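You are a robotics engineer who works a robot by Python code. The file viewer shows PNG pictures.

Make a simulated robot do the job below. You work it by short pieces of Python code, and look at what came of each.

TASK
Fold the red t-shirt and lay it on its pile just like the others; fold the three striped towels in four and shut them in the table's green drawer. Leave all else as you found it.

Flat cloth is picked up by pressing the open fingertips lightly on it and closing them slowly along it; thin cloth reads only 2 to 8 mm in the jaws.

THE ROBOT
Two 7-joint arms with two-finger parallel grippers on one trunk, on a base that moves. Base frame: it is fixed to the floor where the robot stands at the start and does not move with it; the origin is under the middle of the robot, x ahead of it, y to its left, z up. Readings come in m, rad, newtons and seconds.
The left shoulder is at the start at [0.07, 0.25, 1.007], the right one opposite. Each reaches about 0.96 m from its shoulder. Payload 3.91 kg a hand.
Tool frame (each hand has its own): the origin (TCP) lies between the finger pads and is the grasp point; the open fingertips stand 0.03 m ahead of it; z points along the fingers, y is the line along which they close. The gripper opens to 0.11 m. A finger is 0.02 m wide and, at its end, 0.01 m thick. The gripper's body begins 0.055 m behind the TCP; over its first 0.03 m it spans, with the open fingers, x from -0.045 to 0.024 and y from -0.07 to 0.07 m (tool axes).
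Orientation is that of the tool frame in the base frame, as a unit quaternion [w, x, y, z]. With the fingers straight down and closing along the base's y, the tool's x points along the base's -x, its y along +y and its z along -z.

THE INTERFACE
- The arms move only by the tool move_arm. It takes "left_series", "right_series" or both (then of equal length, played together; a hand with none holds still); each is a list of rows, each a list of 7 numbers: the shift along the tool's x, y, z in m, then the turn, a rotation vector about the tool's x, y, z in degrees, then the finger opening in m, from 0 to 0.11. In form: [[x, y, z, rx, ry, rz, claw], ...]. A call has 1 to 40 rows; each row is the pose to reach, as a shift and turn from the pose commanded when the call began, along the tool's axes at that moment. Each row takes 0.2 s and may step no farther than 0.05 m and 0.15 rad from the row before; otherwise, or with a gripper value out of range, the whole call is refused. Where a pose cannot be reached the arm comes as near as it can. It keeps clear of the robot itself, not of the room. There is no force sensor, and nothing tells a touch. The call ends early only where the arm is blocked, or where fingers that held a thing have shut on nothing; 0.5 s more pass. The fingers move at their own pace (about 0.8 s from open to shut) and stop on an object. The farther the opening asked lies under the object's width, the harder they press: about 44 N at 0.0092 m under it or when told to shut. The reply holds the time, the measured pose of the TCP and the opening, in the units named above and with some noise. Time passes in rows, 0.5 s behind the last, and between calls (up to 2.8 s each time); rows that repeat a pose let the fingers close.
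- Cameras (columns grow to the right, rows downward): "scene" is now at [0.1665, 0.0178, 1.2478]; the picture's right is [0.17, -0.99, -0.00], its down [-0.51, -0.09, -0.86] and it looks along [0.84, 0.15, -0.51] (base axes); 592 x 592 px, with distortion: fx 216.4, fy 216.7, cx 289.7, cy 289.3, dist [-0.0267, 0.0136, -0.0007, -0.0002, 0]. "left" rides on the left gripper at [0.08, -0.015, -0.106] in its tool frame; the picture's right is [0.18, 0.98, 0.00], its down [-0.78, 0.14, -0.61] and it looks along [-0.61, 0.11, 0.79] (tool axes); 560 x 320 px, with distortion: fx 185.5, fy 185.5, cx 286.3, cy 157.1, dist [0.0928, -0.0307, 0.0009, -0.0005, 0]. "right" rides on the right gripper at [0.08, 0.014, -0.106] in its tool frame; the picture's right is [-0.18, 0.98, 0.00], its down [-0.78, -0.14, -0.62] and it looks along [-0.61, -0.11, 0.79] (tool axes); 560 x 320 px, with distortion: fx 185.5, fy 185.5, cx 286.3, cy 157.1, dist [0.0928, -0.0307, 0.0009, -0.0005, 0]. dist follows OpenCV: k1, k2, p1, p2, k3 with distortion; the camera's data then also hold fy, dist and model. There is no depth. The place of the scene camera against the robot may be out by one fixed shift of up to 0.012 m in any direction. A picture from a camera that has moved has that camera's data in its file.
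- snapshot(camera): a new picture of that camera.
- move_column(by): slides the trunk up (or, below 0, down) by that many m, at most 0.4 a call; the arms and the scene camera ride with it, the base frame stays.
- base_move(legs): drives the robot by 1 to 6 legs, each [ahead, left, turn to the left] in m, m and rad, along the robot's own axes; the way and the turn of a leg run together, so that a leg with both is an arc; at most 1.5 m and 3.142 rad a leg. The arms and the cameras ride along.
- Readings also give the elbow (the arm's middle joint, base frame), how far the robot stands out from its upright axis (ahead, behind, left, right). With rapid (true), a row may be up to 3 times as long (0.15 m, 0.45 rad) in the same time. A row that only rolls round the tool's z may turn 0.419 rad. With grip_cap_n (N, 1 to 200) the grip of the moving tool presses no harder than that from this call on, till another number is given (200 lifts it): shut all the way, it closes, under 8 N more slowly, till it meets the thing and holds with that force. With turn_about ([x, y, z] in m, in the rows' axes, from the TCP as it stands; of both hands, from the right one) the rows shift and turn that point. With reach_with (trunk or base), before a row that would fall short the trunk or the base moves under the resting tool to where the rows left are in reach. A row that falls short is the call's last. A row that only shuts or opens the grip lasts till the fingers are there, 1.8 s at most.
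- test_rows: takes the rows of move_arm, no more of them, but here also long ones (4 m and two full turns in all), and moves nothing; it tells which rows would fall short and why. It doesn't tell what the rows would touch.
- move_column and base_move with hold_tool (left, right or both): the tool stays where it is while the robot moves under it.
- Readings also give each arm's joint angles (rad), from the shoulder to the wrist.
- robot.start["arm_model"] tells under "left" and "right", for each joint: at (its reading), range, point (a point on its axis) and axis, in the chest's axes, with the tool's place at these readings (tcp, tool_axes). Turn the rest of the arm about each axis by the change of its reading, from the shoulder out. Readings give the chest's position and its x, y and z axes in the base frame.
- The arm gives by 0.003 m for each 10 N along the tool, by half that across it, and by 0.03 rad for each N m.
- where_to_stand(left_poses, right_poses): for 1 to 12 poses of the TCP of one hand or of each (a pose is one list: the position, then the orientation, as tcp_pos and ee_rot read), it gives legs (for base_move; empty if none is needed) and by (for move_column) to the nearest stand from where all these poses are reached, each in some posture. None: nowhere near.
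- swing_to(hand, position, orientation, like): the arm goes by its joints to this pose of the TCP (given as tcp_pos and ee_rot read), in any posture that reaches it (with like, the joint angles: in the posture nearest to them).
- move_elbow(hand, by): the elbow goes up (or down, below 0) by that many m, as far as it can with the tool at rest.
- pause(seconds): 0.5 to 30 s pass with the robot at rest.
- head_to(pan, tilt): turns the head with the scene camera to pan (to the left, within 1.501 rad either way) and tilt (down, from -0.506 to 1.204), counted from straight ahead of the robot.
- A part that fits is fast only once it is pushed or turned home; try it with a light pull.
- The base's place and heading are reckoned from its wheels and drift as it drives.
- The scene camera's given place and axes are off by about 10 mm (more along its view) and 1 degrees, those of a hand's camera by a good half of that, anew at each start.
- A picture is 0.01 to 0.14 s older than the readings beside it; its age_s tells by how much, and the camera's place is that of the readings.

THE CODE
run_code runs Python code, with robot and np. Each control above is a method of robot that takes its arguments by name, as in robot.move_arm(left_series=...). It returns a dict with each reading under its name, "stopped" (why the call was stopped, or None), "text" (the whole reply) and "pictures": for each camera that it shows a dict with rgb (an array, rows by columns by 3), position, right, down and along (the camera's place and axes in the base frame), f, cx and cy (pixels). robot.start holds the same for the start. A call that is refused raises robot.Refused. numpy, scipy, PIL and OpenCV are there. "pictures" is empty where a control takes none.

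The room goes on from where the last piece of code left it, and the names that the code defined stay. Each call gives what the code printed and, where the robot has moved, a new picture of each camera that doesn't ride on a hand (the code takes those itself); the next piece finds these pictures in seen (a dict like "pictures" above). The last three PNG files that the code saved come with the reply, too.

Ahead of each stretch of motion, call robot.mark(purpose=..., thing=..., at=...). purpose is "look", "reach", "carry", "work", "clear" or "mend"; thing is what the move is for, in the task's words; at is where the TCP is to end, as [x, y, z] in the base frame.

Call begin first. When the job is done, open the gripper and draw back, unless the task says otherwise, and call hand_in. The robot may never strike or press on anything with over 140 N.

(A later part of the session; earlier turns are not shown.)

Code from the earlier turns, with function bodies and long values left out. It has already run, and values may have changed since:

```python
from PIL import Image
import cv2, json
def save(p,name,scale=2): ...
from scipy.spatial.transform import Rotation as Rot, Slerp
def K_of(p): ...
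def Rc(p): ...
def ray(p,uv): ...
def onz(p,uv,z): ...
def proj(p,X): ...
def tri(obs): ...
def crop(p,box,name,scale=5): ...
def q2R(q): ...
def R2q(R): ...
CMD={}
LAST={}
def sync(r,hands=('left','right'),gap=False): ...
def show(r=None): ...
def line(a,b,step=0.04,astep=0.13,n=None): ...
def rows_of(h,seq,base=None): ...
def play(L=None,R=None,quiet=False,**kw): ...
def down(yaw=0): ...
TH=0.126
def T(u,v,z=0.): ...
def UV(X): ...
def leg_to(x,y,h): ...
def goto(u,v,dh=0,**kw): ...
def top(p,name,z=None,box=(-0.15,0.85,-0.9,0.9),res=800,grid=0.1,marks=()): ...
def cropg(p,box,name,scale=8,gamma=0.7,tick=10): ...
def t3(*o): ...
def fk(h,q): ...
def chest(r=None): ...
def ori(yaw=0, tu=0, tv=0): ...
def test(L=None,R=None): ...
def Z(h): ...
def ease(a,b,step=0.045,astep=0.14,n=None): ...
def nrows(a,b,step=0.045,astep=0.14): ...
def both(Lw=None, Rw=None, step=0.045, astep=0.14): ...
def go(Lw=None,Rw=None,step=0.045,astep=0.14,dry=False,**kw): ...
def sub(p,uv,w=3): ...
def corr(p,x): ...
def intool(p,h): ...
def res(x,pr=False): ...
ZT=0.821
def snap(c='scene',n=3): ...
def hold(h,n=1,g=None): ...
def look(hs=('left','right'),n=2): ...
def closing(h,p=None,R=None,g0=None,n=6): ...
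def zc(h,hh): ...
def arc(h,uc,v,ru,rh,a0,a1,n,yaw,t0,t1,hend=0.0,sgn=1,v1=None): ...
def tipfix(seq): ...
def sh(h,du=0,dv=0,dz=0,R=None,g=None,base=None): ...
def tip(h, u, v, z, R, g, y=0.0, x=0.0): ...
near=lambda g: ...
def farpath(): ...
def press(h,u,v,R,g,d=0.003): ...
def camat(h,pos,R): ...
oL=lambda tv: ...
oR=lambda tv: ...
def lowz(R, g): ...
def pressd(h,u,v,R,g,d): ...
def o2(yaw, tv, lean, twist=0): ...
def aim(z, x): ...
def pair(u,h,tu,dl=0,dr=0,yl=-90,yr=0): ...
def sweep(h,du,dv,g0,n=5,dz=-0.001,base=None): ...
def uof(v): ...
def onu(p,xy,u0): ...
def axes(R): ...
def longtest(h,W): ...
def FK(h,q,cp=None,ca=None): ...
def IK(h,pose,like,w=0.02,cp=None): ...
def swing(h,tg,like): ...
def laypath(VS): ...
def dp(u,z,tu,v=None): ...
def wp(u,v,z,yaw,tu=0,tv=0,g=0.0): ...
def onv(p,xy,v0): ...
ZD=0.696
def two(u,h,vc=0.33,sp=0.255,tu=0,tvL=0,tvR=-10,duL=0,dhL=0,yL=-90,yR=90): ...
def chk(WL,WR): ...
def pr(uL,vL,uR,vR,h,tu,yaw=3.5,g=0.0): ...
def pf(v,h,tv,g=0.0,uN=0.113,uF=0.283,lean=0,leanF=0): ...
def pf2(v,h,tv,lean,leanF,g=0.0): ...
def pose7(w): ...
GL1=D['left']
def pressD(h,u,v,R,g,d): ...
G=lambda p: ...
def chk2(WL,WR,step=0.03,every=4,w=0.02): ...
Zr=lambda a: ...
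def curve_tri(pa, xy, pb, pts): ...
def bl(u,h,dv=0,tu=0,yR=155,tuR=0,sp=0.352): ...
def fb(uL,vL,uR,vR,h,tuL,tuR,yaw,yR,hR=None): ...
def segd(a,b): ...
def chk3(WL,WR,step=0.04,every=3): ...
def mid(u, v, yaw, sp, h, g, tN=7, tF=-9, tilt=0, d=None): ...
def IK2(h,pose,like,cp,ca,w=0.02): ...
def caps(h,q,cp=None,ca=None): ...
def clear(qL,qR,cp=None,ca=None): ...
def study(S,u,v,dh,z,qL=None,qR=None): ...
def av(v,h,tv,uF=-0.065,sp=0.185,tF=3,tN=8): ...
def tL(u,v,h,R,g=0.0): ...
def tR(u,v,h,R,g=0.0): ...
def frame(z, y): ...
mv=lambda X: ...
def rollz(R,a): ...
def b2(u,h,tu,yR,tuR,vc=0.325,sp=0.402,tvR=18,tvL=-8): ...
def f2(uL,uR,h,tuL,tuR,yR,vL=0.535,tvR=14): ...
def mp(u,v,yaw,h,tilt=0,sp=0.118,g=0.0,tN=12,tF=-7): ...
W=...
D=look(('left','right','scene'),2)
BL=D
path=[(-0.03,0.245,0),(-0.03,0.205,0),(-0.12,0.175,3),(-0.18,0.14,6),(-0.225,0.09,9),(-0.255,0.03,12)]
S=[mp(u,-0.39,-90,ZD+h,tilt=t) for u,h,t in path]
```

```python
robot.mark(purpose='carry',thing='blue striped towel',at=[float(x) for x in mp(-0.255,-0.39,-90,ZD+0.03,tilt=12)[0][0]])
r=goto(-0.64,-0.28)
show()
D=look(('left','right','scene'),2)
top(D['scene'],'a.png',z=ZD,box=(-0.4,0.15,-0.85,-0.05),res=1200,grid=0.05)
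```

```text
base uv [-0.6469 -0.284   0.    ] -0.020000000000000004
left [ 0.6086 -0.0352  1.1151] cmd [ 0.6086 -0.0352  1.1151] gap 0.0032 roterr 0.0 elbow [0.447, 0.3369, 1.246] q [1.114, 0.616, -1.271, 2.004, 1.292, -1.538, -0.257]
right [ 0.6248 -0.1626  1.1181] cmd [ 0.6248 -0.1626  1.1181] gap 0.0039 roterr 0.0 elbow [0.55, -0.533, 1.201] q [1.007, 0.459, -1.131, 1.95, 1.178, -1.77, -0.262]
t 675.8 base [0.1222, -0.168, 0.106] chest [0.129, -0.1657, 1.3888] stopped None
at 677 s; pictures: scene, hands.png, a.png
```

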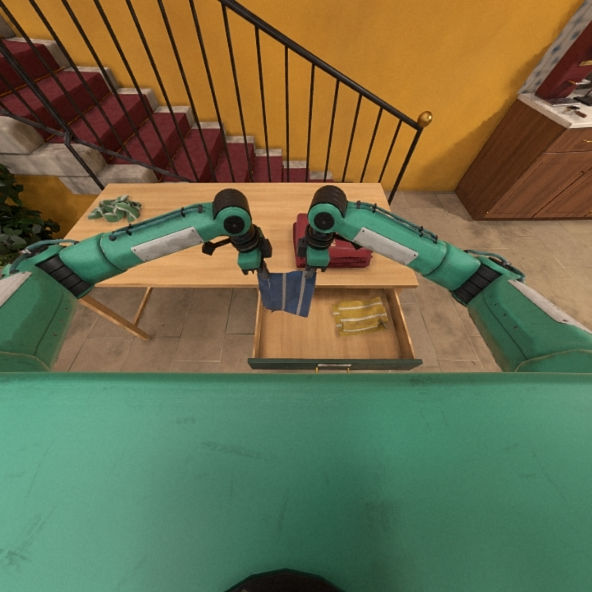

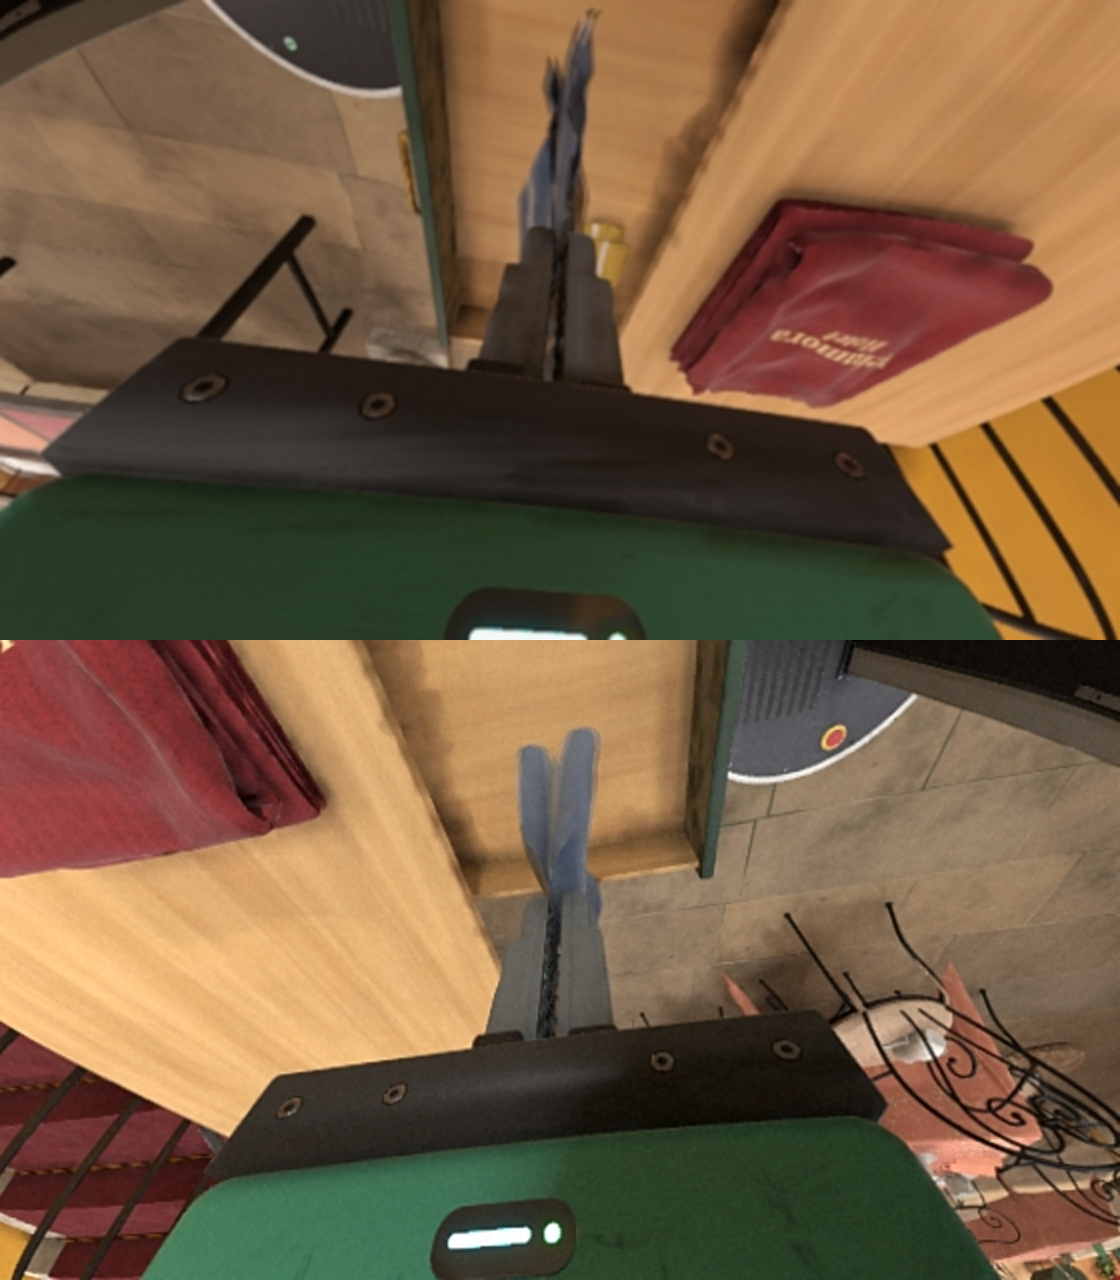

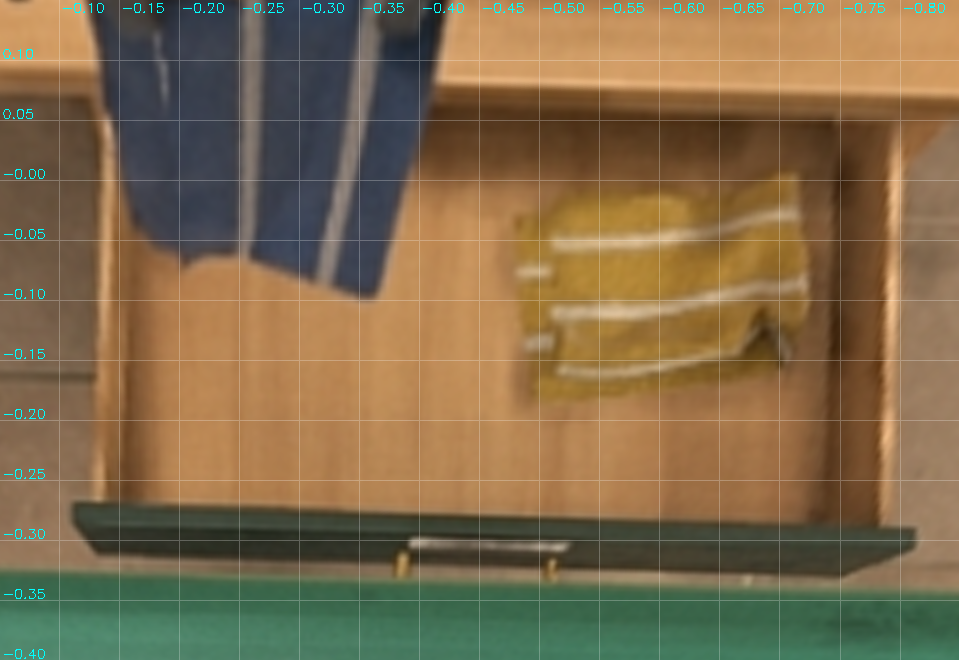

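```python
def row(ps,z,box,res=900,grid=0.05):
    ims=[]
    for p in ps:
        top(p,'t.png',z=z,box=box,res=res,grid=grid); ims.append(np.array(Image.open('t.png')))
    return np.hstack(ims)
ps=[D['left'],D['right'],D['scene']]
Image.fromarray(row(ps,ZD+0.089,(-0.4,-0.2,-0.6,-0.1))).save('a.png')
Image.fromarray(row(ps,ZT,(-0.1,0.1,-0.6,-0.1))).save('b.png')
Image.fromarray(row(ps,ZD,(-0.36,0.08,-0.6,-0.1))).save('c.png')
Image.fromarray(np.vstack([np.array(Image.open(n)) for n in('b.png','a.png','c.png')])).save('a.png')
import os
for n in('b.png','c.png','t.png'): os.remove(n)
print([UV(CMD[h][0]+CMD[h][1].apply([0,0,0.03])) for h in CMD])
```

```text
[array([-0.1477, -0.2196,  1.0858]), array([-0.1476, -0.3381,  1.0883])]
at 677 s; pictures: a.png
```

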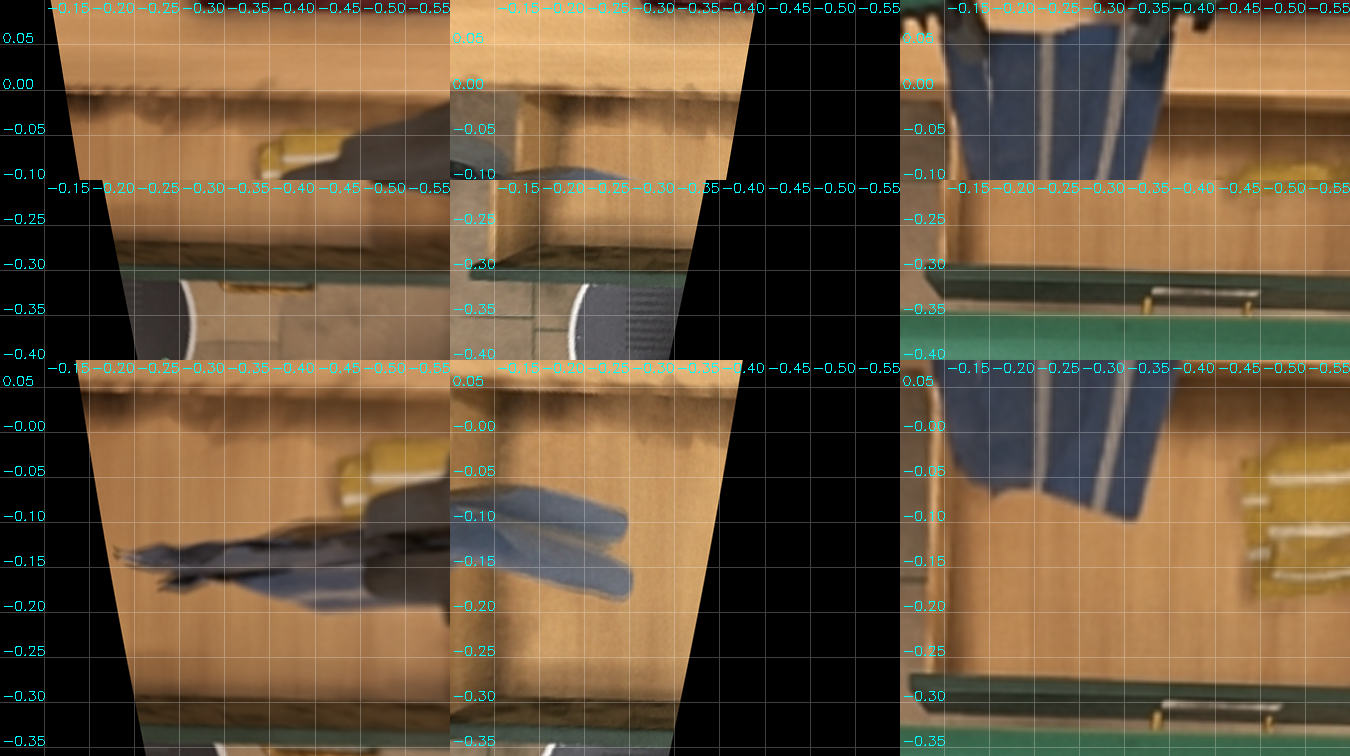

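```python
t3((BL['scene'],(307,317.5)),(BL['right'],(294,44)))
t3((BL['scene'],(262,305)),(BL['left'],(279,30)))
print(UV(CMD['left'][0]))
cropg(BL['left'],(240,0,320,130),'a.png',scale=7)
cropg(BL['right'],(240,20,320,150),'b.png',scale=7)
```

```text
[0.0719 0.2678 0.867 ] [array([-0.3, -0.2]), array([ 0.3, -0.8])]
[0.0845 0.4177 0.9463] [array([ 1. , -0.9]), array([-1.9, -4.6])]
[-0.1477 -0.2133  1.1151]
at 677 s; pictures: a.png, b.png
```

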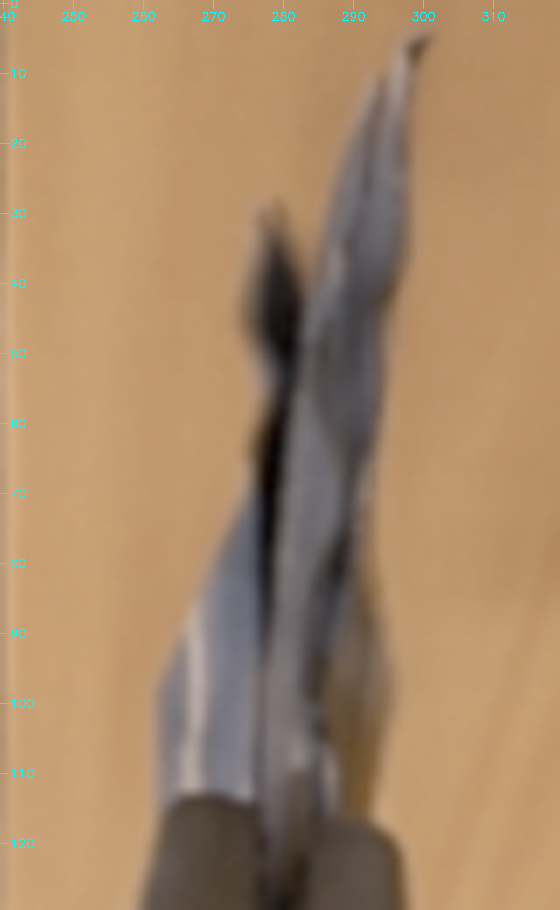

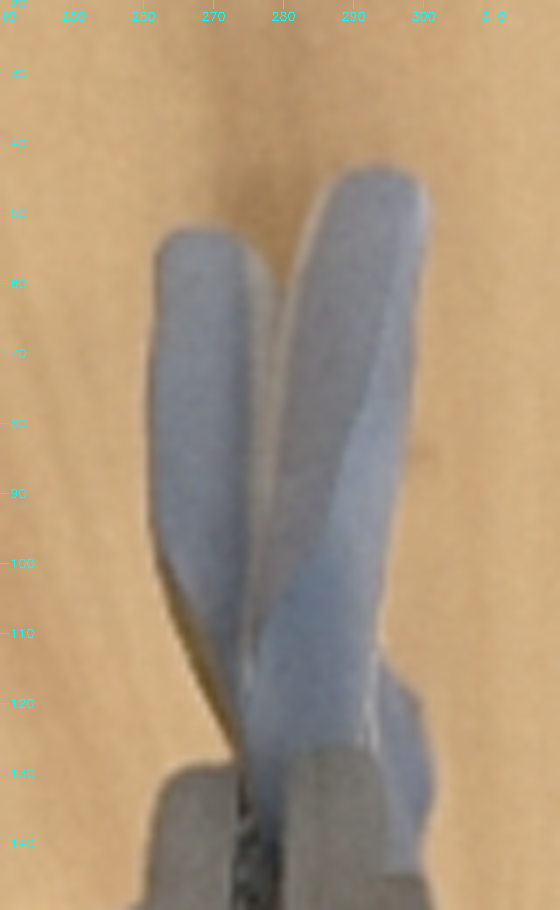

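```python
def dp(u,h,t,vc=-0.385,g=0.0,yaw=-91.3,**k): return mp(u,vc,yaw,ZD+h,tilt=t,g=g,**k)
W=[dp(-0.06,0.33,6),dp(-0.028,0.275,10),dp(-0.024,0.224,10),dp(-0.07,0.213,10),dp(-0.12,0.196,10),dp(-0.16,0.172,10)]
W2=[dp(-0.215,0.12,10),dp(-0.245,0.07,10),dp(-0.261,0.03,10)]
chk3([w[0] for w in W+W2],[w[1] for w in W+W2])
t=go([w[0] for w in W+W2],[w[1] for w in W+W2],dry=True); print(t['text'])
if 'every' in t['text']:
    r=go([w[0] for w in W],[w[1] for w in W],step=[0.03,0.022,0.014,0.014,0.017,0.017])
    D=look(('left','right','scene'),2)
    cropg(D['scene'],(250,240,400,380),'a.png',scale=6)
```

```text
2 [ 1.12  0.39 -1.34  1.7   1.15 -1.45 -0.33] 0.0 [ 0.97  0.61 -1.12  1.83  1.1  -1.61 -0.51] 0.0 (0.052, 'back', 'back')
5 [ 1.07  0.28 -1.4   1.47  1.02 -1.28 -0.43] 0.0 [ 0.91  0.61 -1.16  1.65  0.98 -1.4  -0.65] 0.0 (0.052, 'back', 'back')
8 [ 0.99  0.28 -1.44  1.44  0.95 -1.2  -0.42] 0.0 [ 0.83  0.61 -1.2   1.63  0.91 -1.31 -0.64] 0.0 (0.052, 'back', 'back')
11 [ 0.91  0.33 -1.49  1.62  0.83 -1.22 -0.26] 0.0 [ 0.72  0.69 -1.23  1.81  0.81 -1.3  -0.52] 0.0 (0.052, 'back', 'back')
14 [ 0.8   0.34 -1.56  1.69  0.67 -1.19 -0.15] 0.0 [ 0.59  0.72 -1.28  1.89  0.67 -1.22 -0.43] 0.0 (0.052, 'back', 'back')
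17 [ 0.67  0.33 -1.63  1.62  0.51 -1.09 -0.09] 0.0 [ 0.45  0.71 -1.35  1.82  0.5  -1.09 -0.37] 0.0 (0.052, 'back', 'back')
19 [ 0.62  0.3  -1.66  1.54  0.46 -1.02 -0.08] 0.0 [ 0.4   0.68 -1.37  1.74  0.44 -1.02 -0.36] 0.0 (0.052, 'back', 'back')
worst (0.052, 'back', 'back')
every row is in reach
every row is in reach
left [ 0.6067 -0.143   0.8964] cmd [ 0.6062 -0.1427  0.8969] gap 0.0032 roterr 0.3 elbow [0.442, 0.2369, 1.1381] q [0.855, 0.346, -1.534, 1.688, 0.733, -1.211, -0.188]
right [ 0.6191 -0.2699  0.9006] cmd [ 0.6193 -0.2699  0.9003] gap 0.0039 roterr 0.3 elbow [0.4401, -0.6331, 1.143] q [0.648, 0.717, -1.257, 1.883, 0.728, -1.267, -0.456]
t 683.2 base [0.1222, -0.1679, 0.107] chest [0.1287, -0.1662, 1.3888] stopped None
at 683 s; pictures: scene, hands.png, a.png
```

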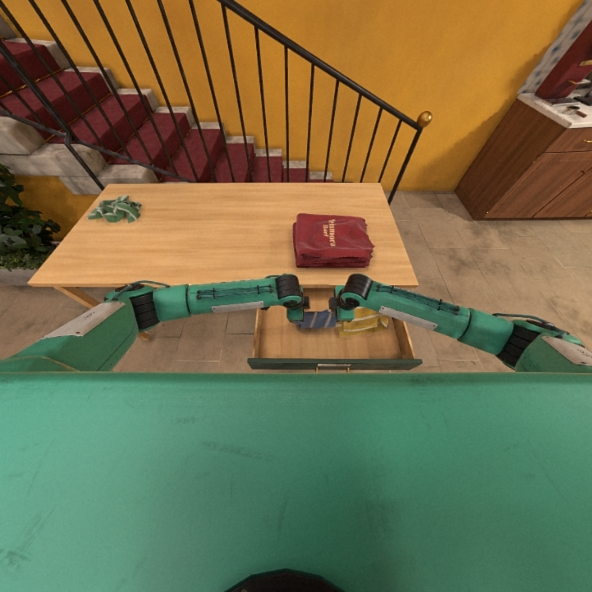

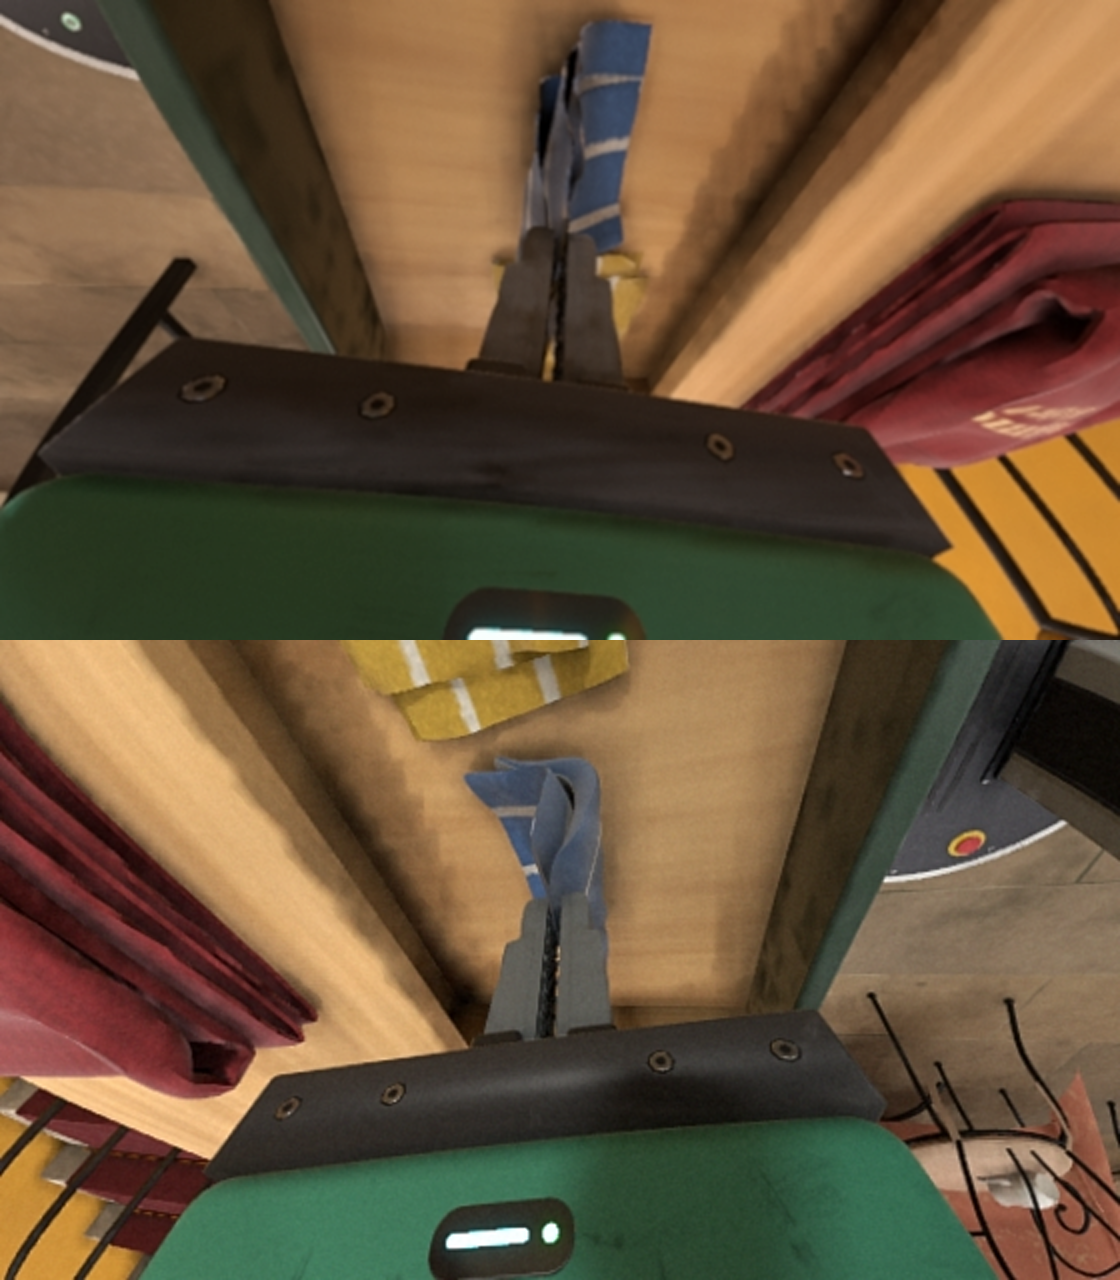

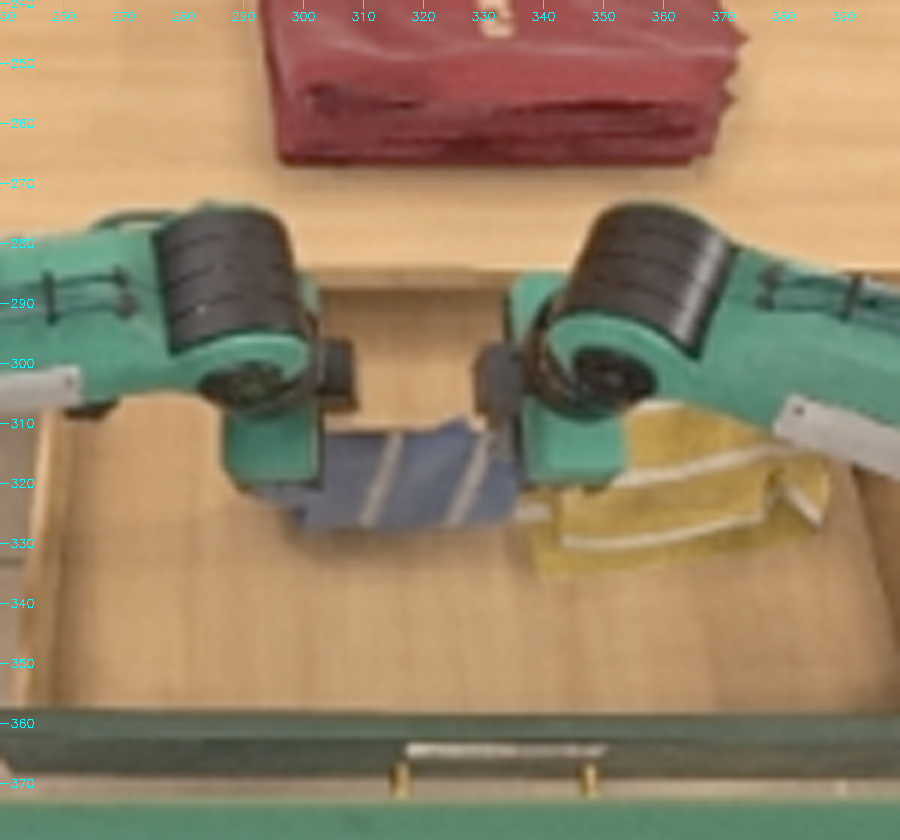

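```python
cropg(D['left'],(240,0,350,140),'a.png',scale=7)
cropg(D['right'],(215,40,325,160),'b.png',scale=7)
top(D['left'],'c.png',z=ZD+0.004,box=(-0.3,0.05,-0.55,-0.2),res=2000,grid=0.05)
```

```text
at 683 s; pictures: a.png, b.png, c.png
```

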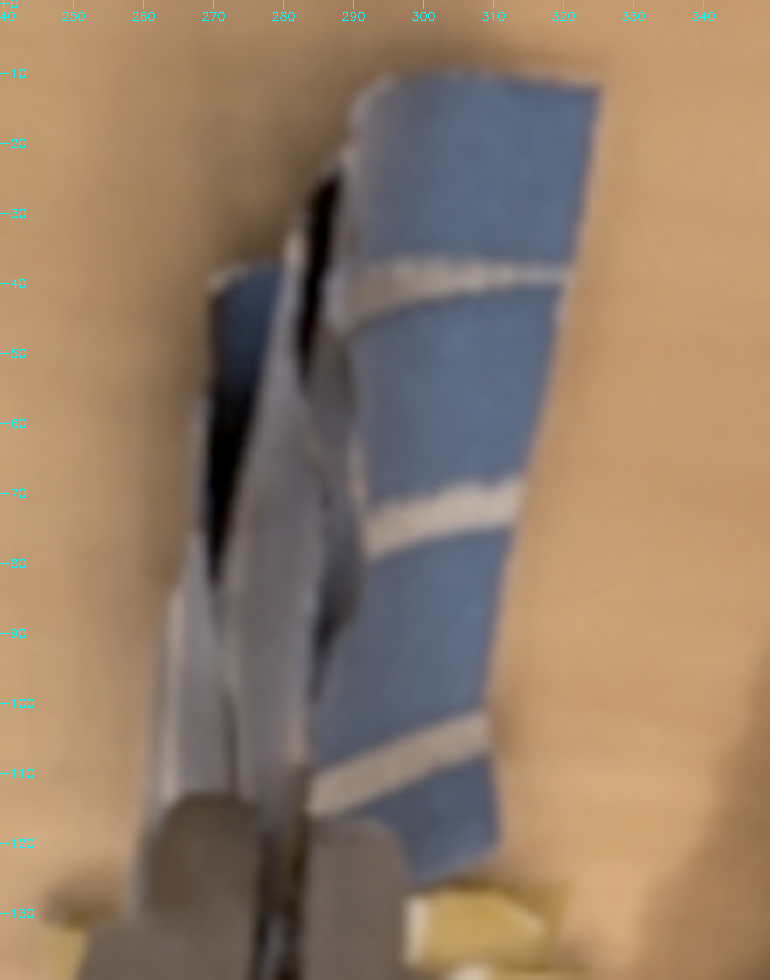

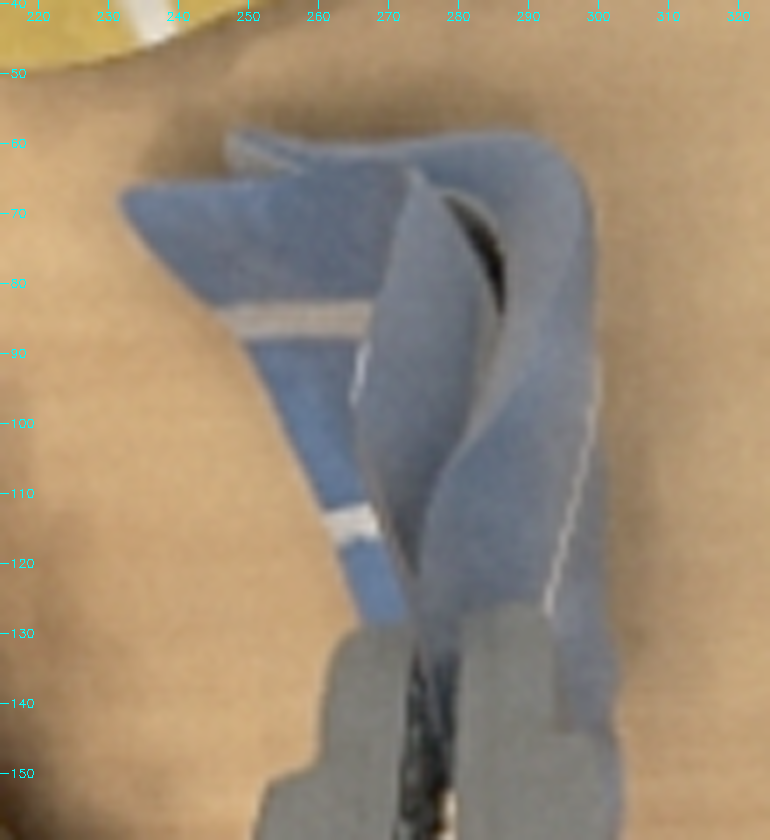

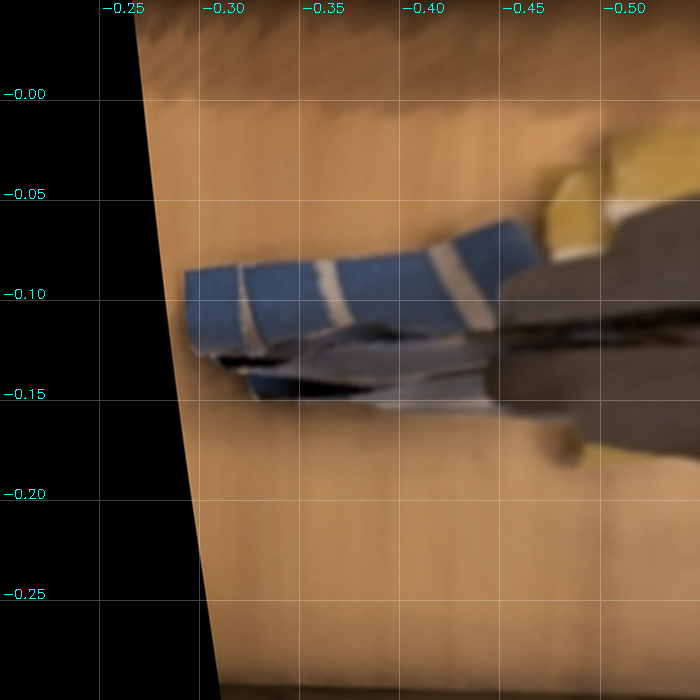

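```python
W2=[dp(-0.225,0.098,9),dp(-0.265,0.036,8)]
r=go([w[0] for w in W2],[w[1] for w in W2],step=[0.02,0.015])
D=look(('left','right','scene'),2)
```

```text
left [ 0.504  -0.1557  0.76  ] cmd [ 0.503  -0.1558  0.7611] gap 0.0032 roterr 0.1 elbow [0.3761, 0.2159, 1.0719] q [0.613, 0.309, -1.637, 1.553, 0.494, -1.04, -0.101]
right [ 0.5159 -0.2822  0.7651] cmd [ 0.5161 -0.283   0.7645] gap 0.0039 roterr 0.3 elbow [0.3769, -0.6301, 1.0959] q [0.41, 0.688, -1.358, 1.759, 0.489, -1.056, -0.384]
t 685.9 base [0.1222, -0.1679, 0.107] chest [0.1278, -0.1663, 1.3888] stopped None
at 686 s; pictures: scene, hands.png
```

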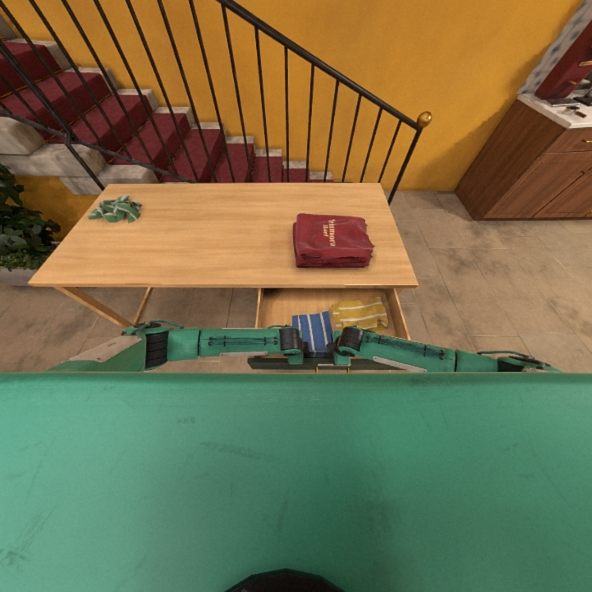

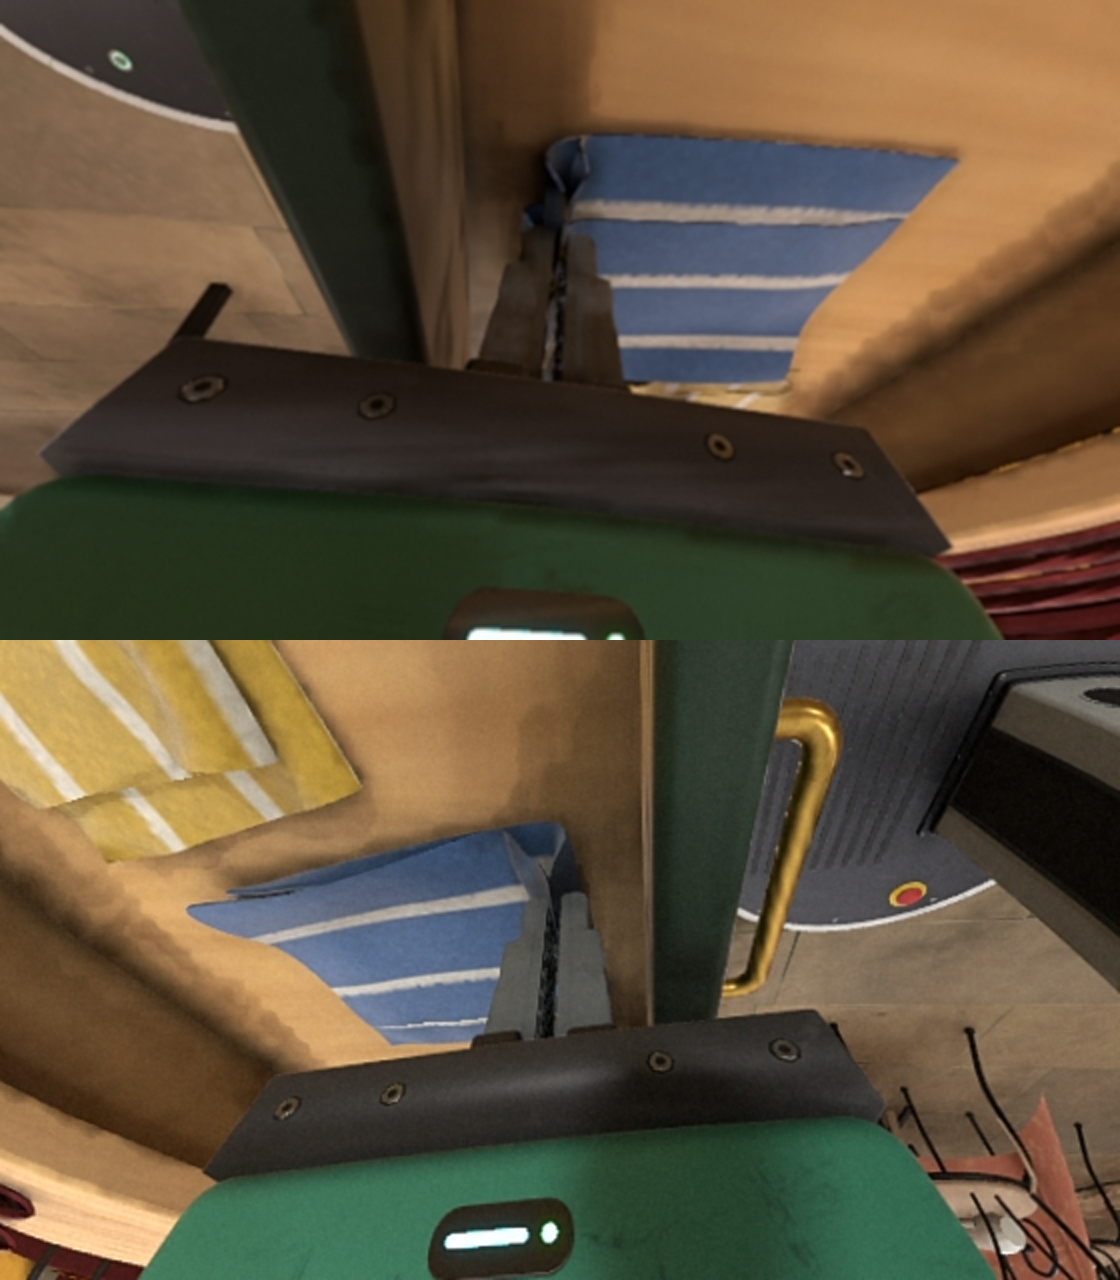

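```python
W3=[dp(-0.258,0.036,8,g=0.018),dp(-0.257,0.038,8,g=0.020),dp(-0.263,0.058,8,g=0.020),dp(-0.268,0.09,8,g=0.020),dp(-0.255,0.16,4,g=0.025)]
robot.mark(purpose='clear',thing='blue striped towel',at=[float(x) for x in W3[-1][0][0]])
r=go([w[0] for w in W3],[w[1] for w in W3],step=[0.004,0.01,0.008,0.016,0.035])
D=look(('left','right','scene'),2)
cropg(D['scene'],(250,270,420,380),'a.png',scale=6)
```

```text
left [ 0.5161 -0.154   0.8851] cmd [ 0.5149 -0.1543  0.8853] gap 0.0254 roterr 0.3 elbow [0.4141, 0.2439, 1.1142] q [0.761, 0.37, -1.567, 1.831, 0.703, -1.278, -0.075]
right [ 0.5283 -0.2809  0.8889] cmd [ 0.5281 -0.2815  0.8887] gap 0.0239 roterr 0.1 elbow [0.407, -0.6551, 1.137] q [0.541, 0.777, -1.292, 2.032, 0.707, -1.312, -0.365]
t 689.5 base [0.1222, -0.1679, 0.107] chest [0.1281, -0.1664, 1.3893] stopped None
at 690 s; pictures: scene, hands.png, a.png
```

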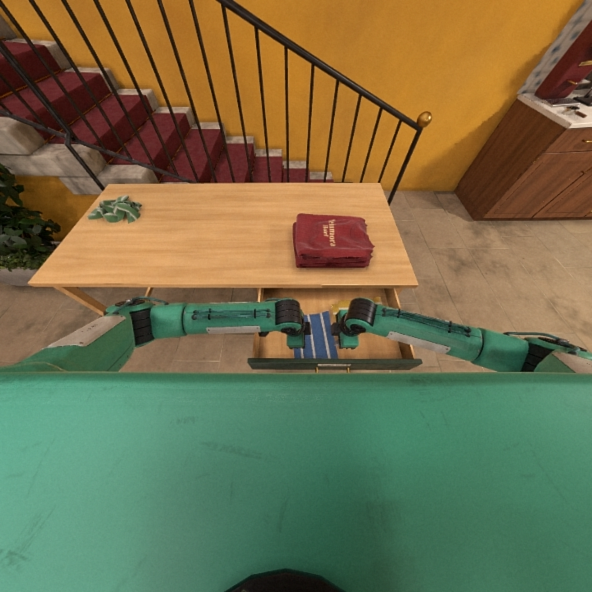

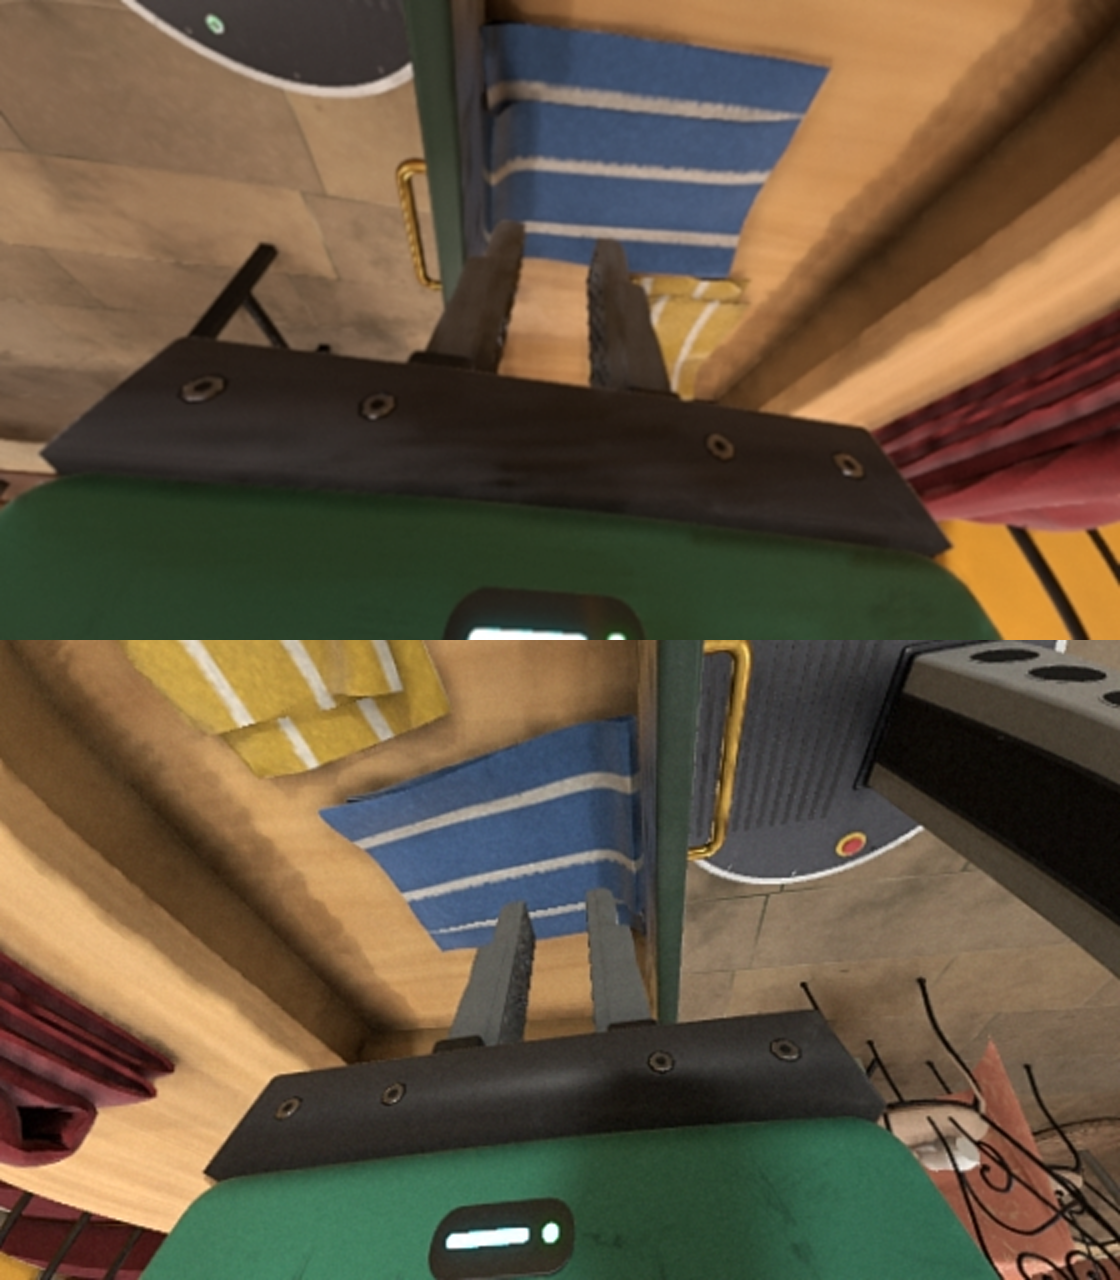

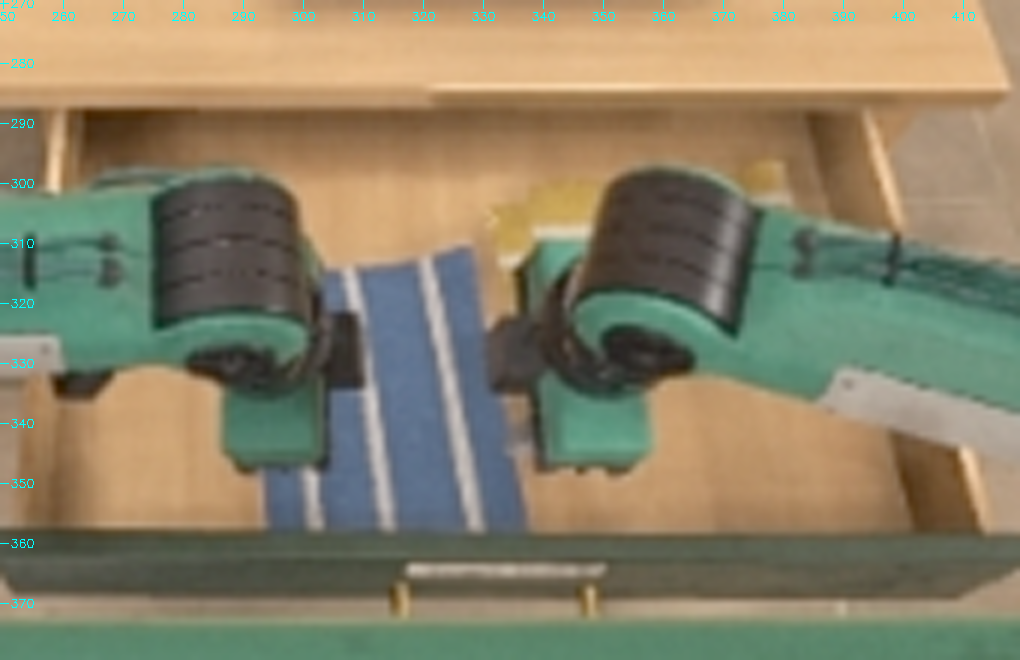

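```python
cropg(D['left'],(215,0,335,140),'a.png',scale=7)
cropg(D['right'],(250,20,350,160),'b.png',scale=7)
Image.fromarray(row([D['left'],D['right']],ZD+0.008,(-0.36,0.02,-0.55,-0.2),res=1700)).save('c.png')
BD=D
```

```text
at 690 s; pictures: b.png, t.png, c.png
```

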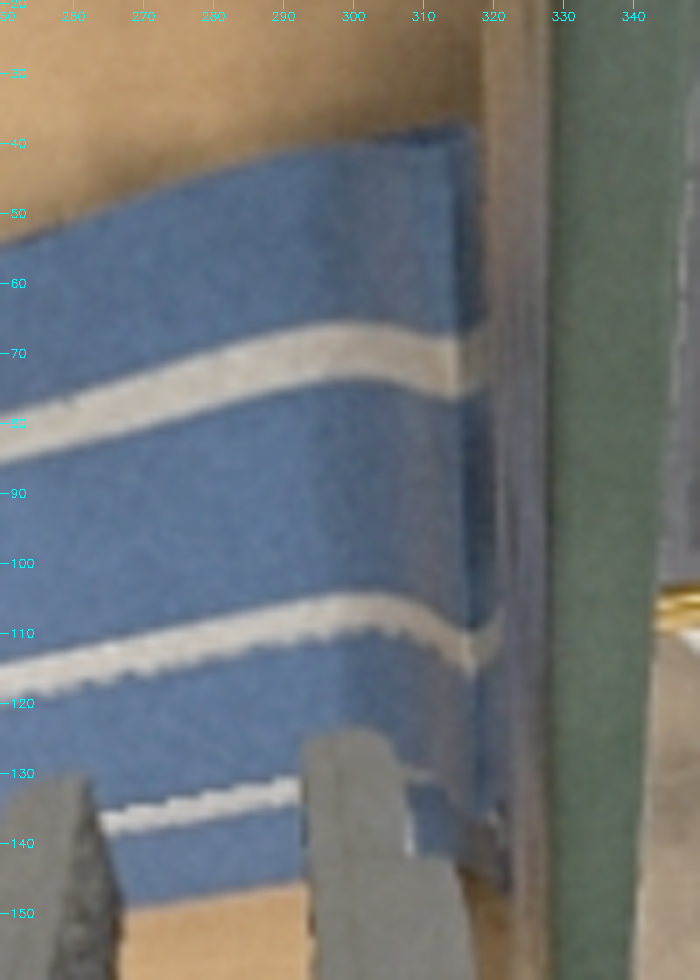

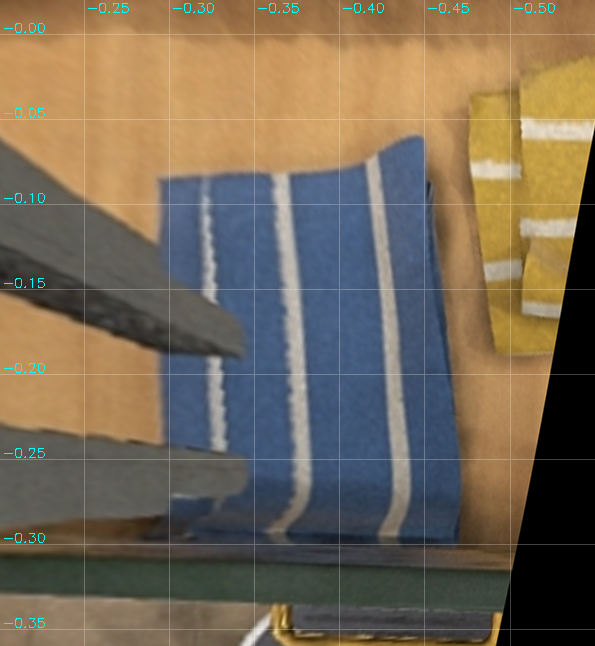

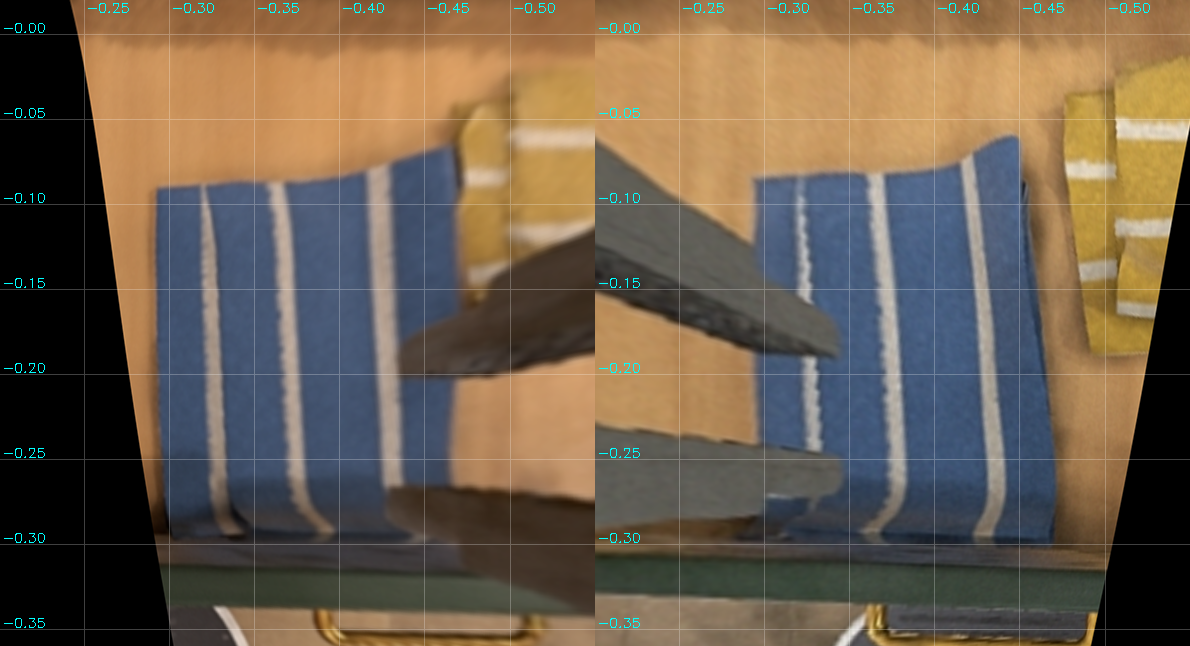

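```python
print(type(GL1), GL1.keys() if isinstance(GL1,dict) else '')
g=GL1 if 'rgb' in GL1 else GL1['left']
print(UV(np.array(g['position'])))
Image.fromarray(cv2.resize(g['rgb'],None,fx=2,fy=2,interpolation=cv2.INTER_CUBIC)).save('a.png')
top(g,'b.png',z=ZT+0.01,box=(0.33,0.73,0.47,0.89),res=2400,grid=0.05)
top(BL['right'],'c.png',z=ZT+0.01,box=(0.33,0.73,0.47,0.89),res=2000,grid=0.05)
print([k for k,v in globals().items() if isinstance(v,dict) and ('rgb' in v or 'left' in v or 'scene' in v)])
```

```text
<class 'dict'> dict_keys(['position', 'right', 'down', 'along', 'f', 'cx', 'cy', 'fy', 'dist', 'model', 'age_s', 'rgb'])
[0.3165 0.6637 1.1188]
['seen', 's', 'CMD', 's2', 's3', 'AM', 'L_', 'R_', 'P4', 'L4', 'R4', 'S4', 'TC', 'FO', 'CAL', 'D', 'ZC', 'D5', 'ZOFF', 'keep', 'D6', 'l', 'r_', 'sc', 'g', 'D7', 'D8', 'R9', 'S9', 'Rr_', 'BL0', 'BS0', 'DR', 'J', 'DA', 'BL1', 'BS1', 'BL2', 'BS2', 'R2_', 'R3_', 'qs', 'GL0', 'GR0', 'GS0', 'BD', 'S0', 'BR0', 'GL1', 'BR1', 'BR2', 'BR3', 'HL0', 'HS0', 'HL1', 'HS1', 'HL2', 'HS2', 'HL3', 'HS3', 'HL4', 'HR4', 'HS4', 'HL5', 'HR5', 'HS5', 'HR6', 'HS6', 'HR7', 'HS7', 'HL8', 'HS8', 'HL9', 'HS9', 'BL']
at 690 s; pictures: a.png, b.png, c.png
```

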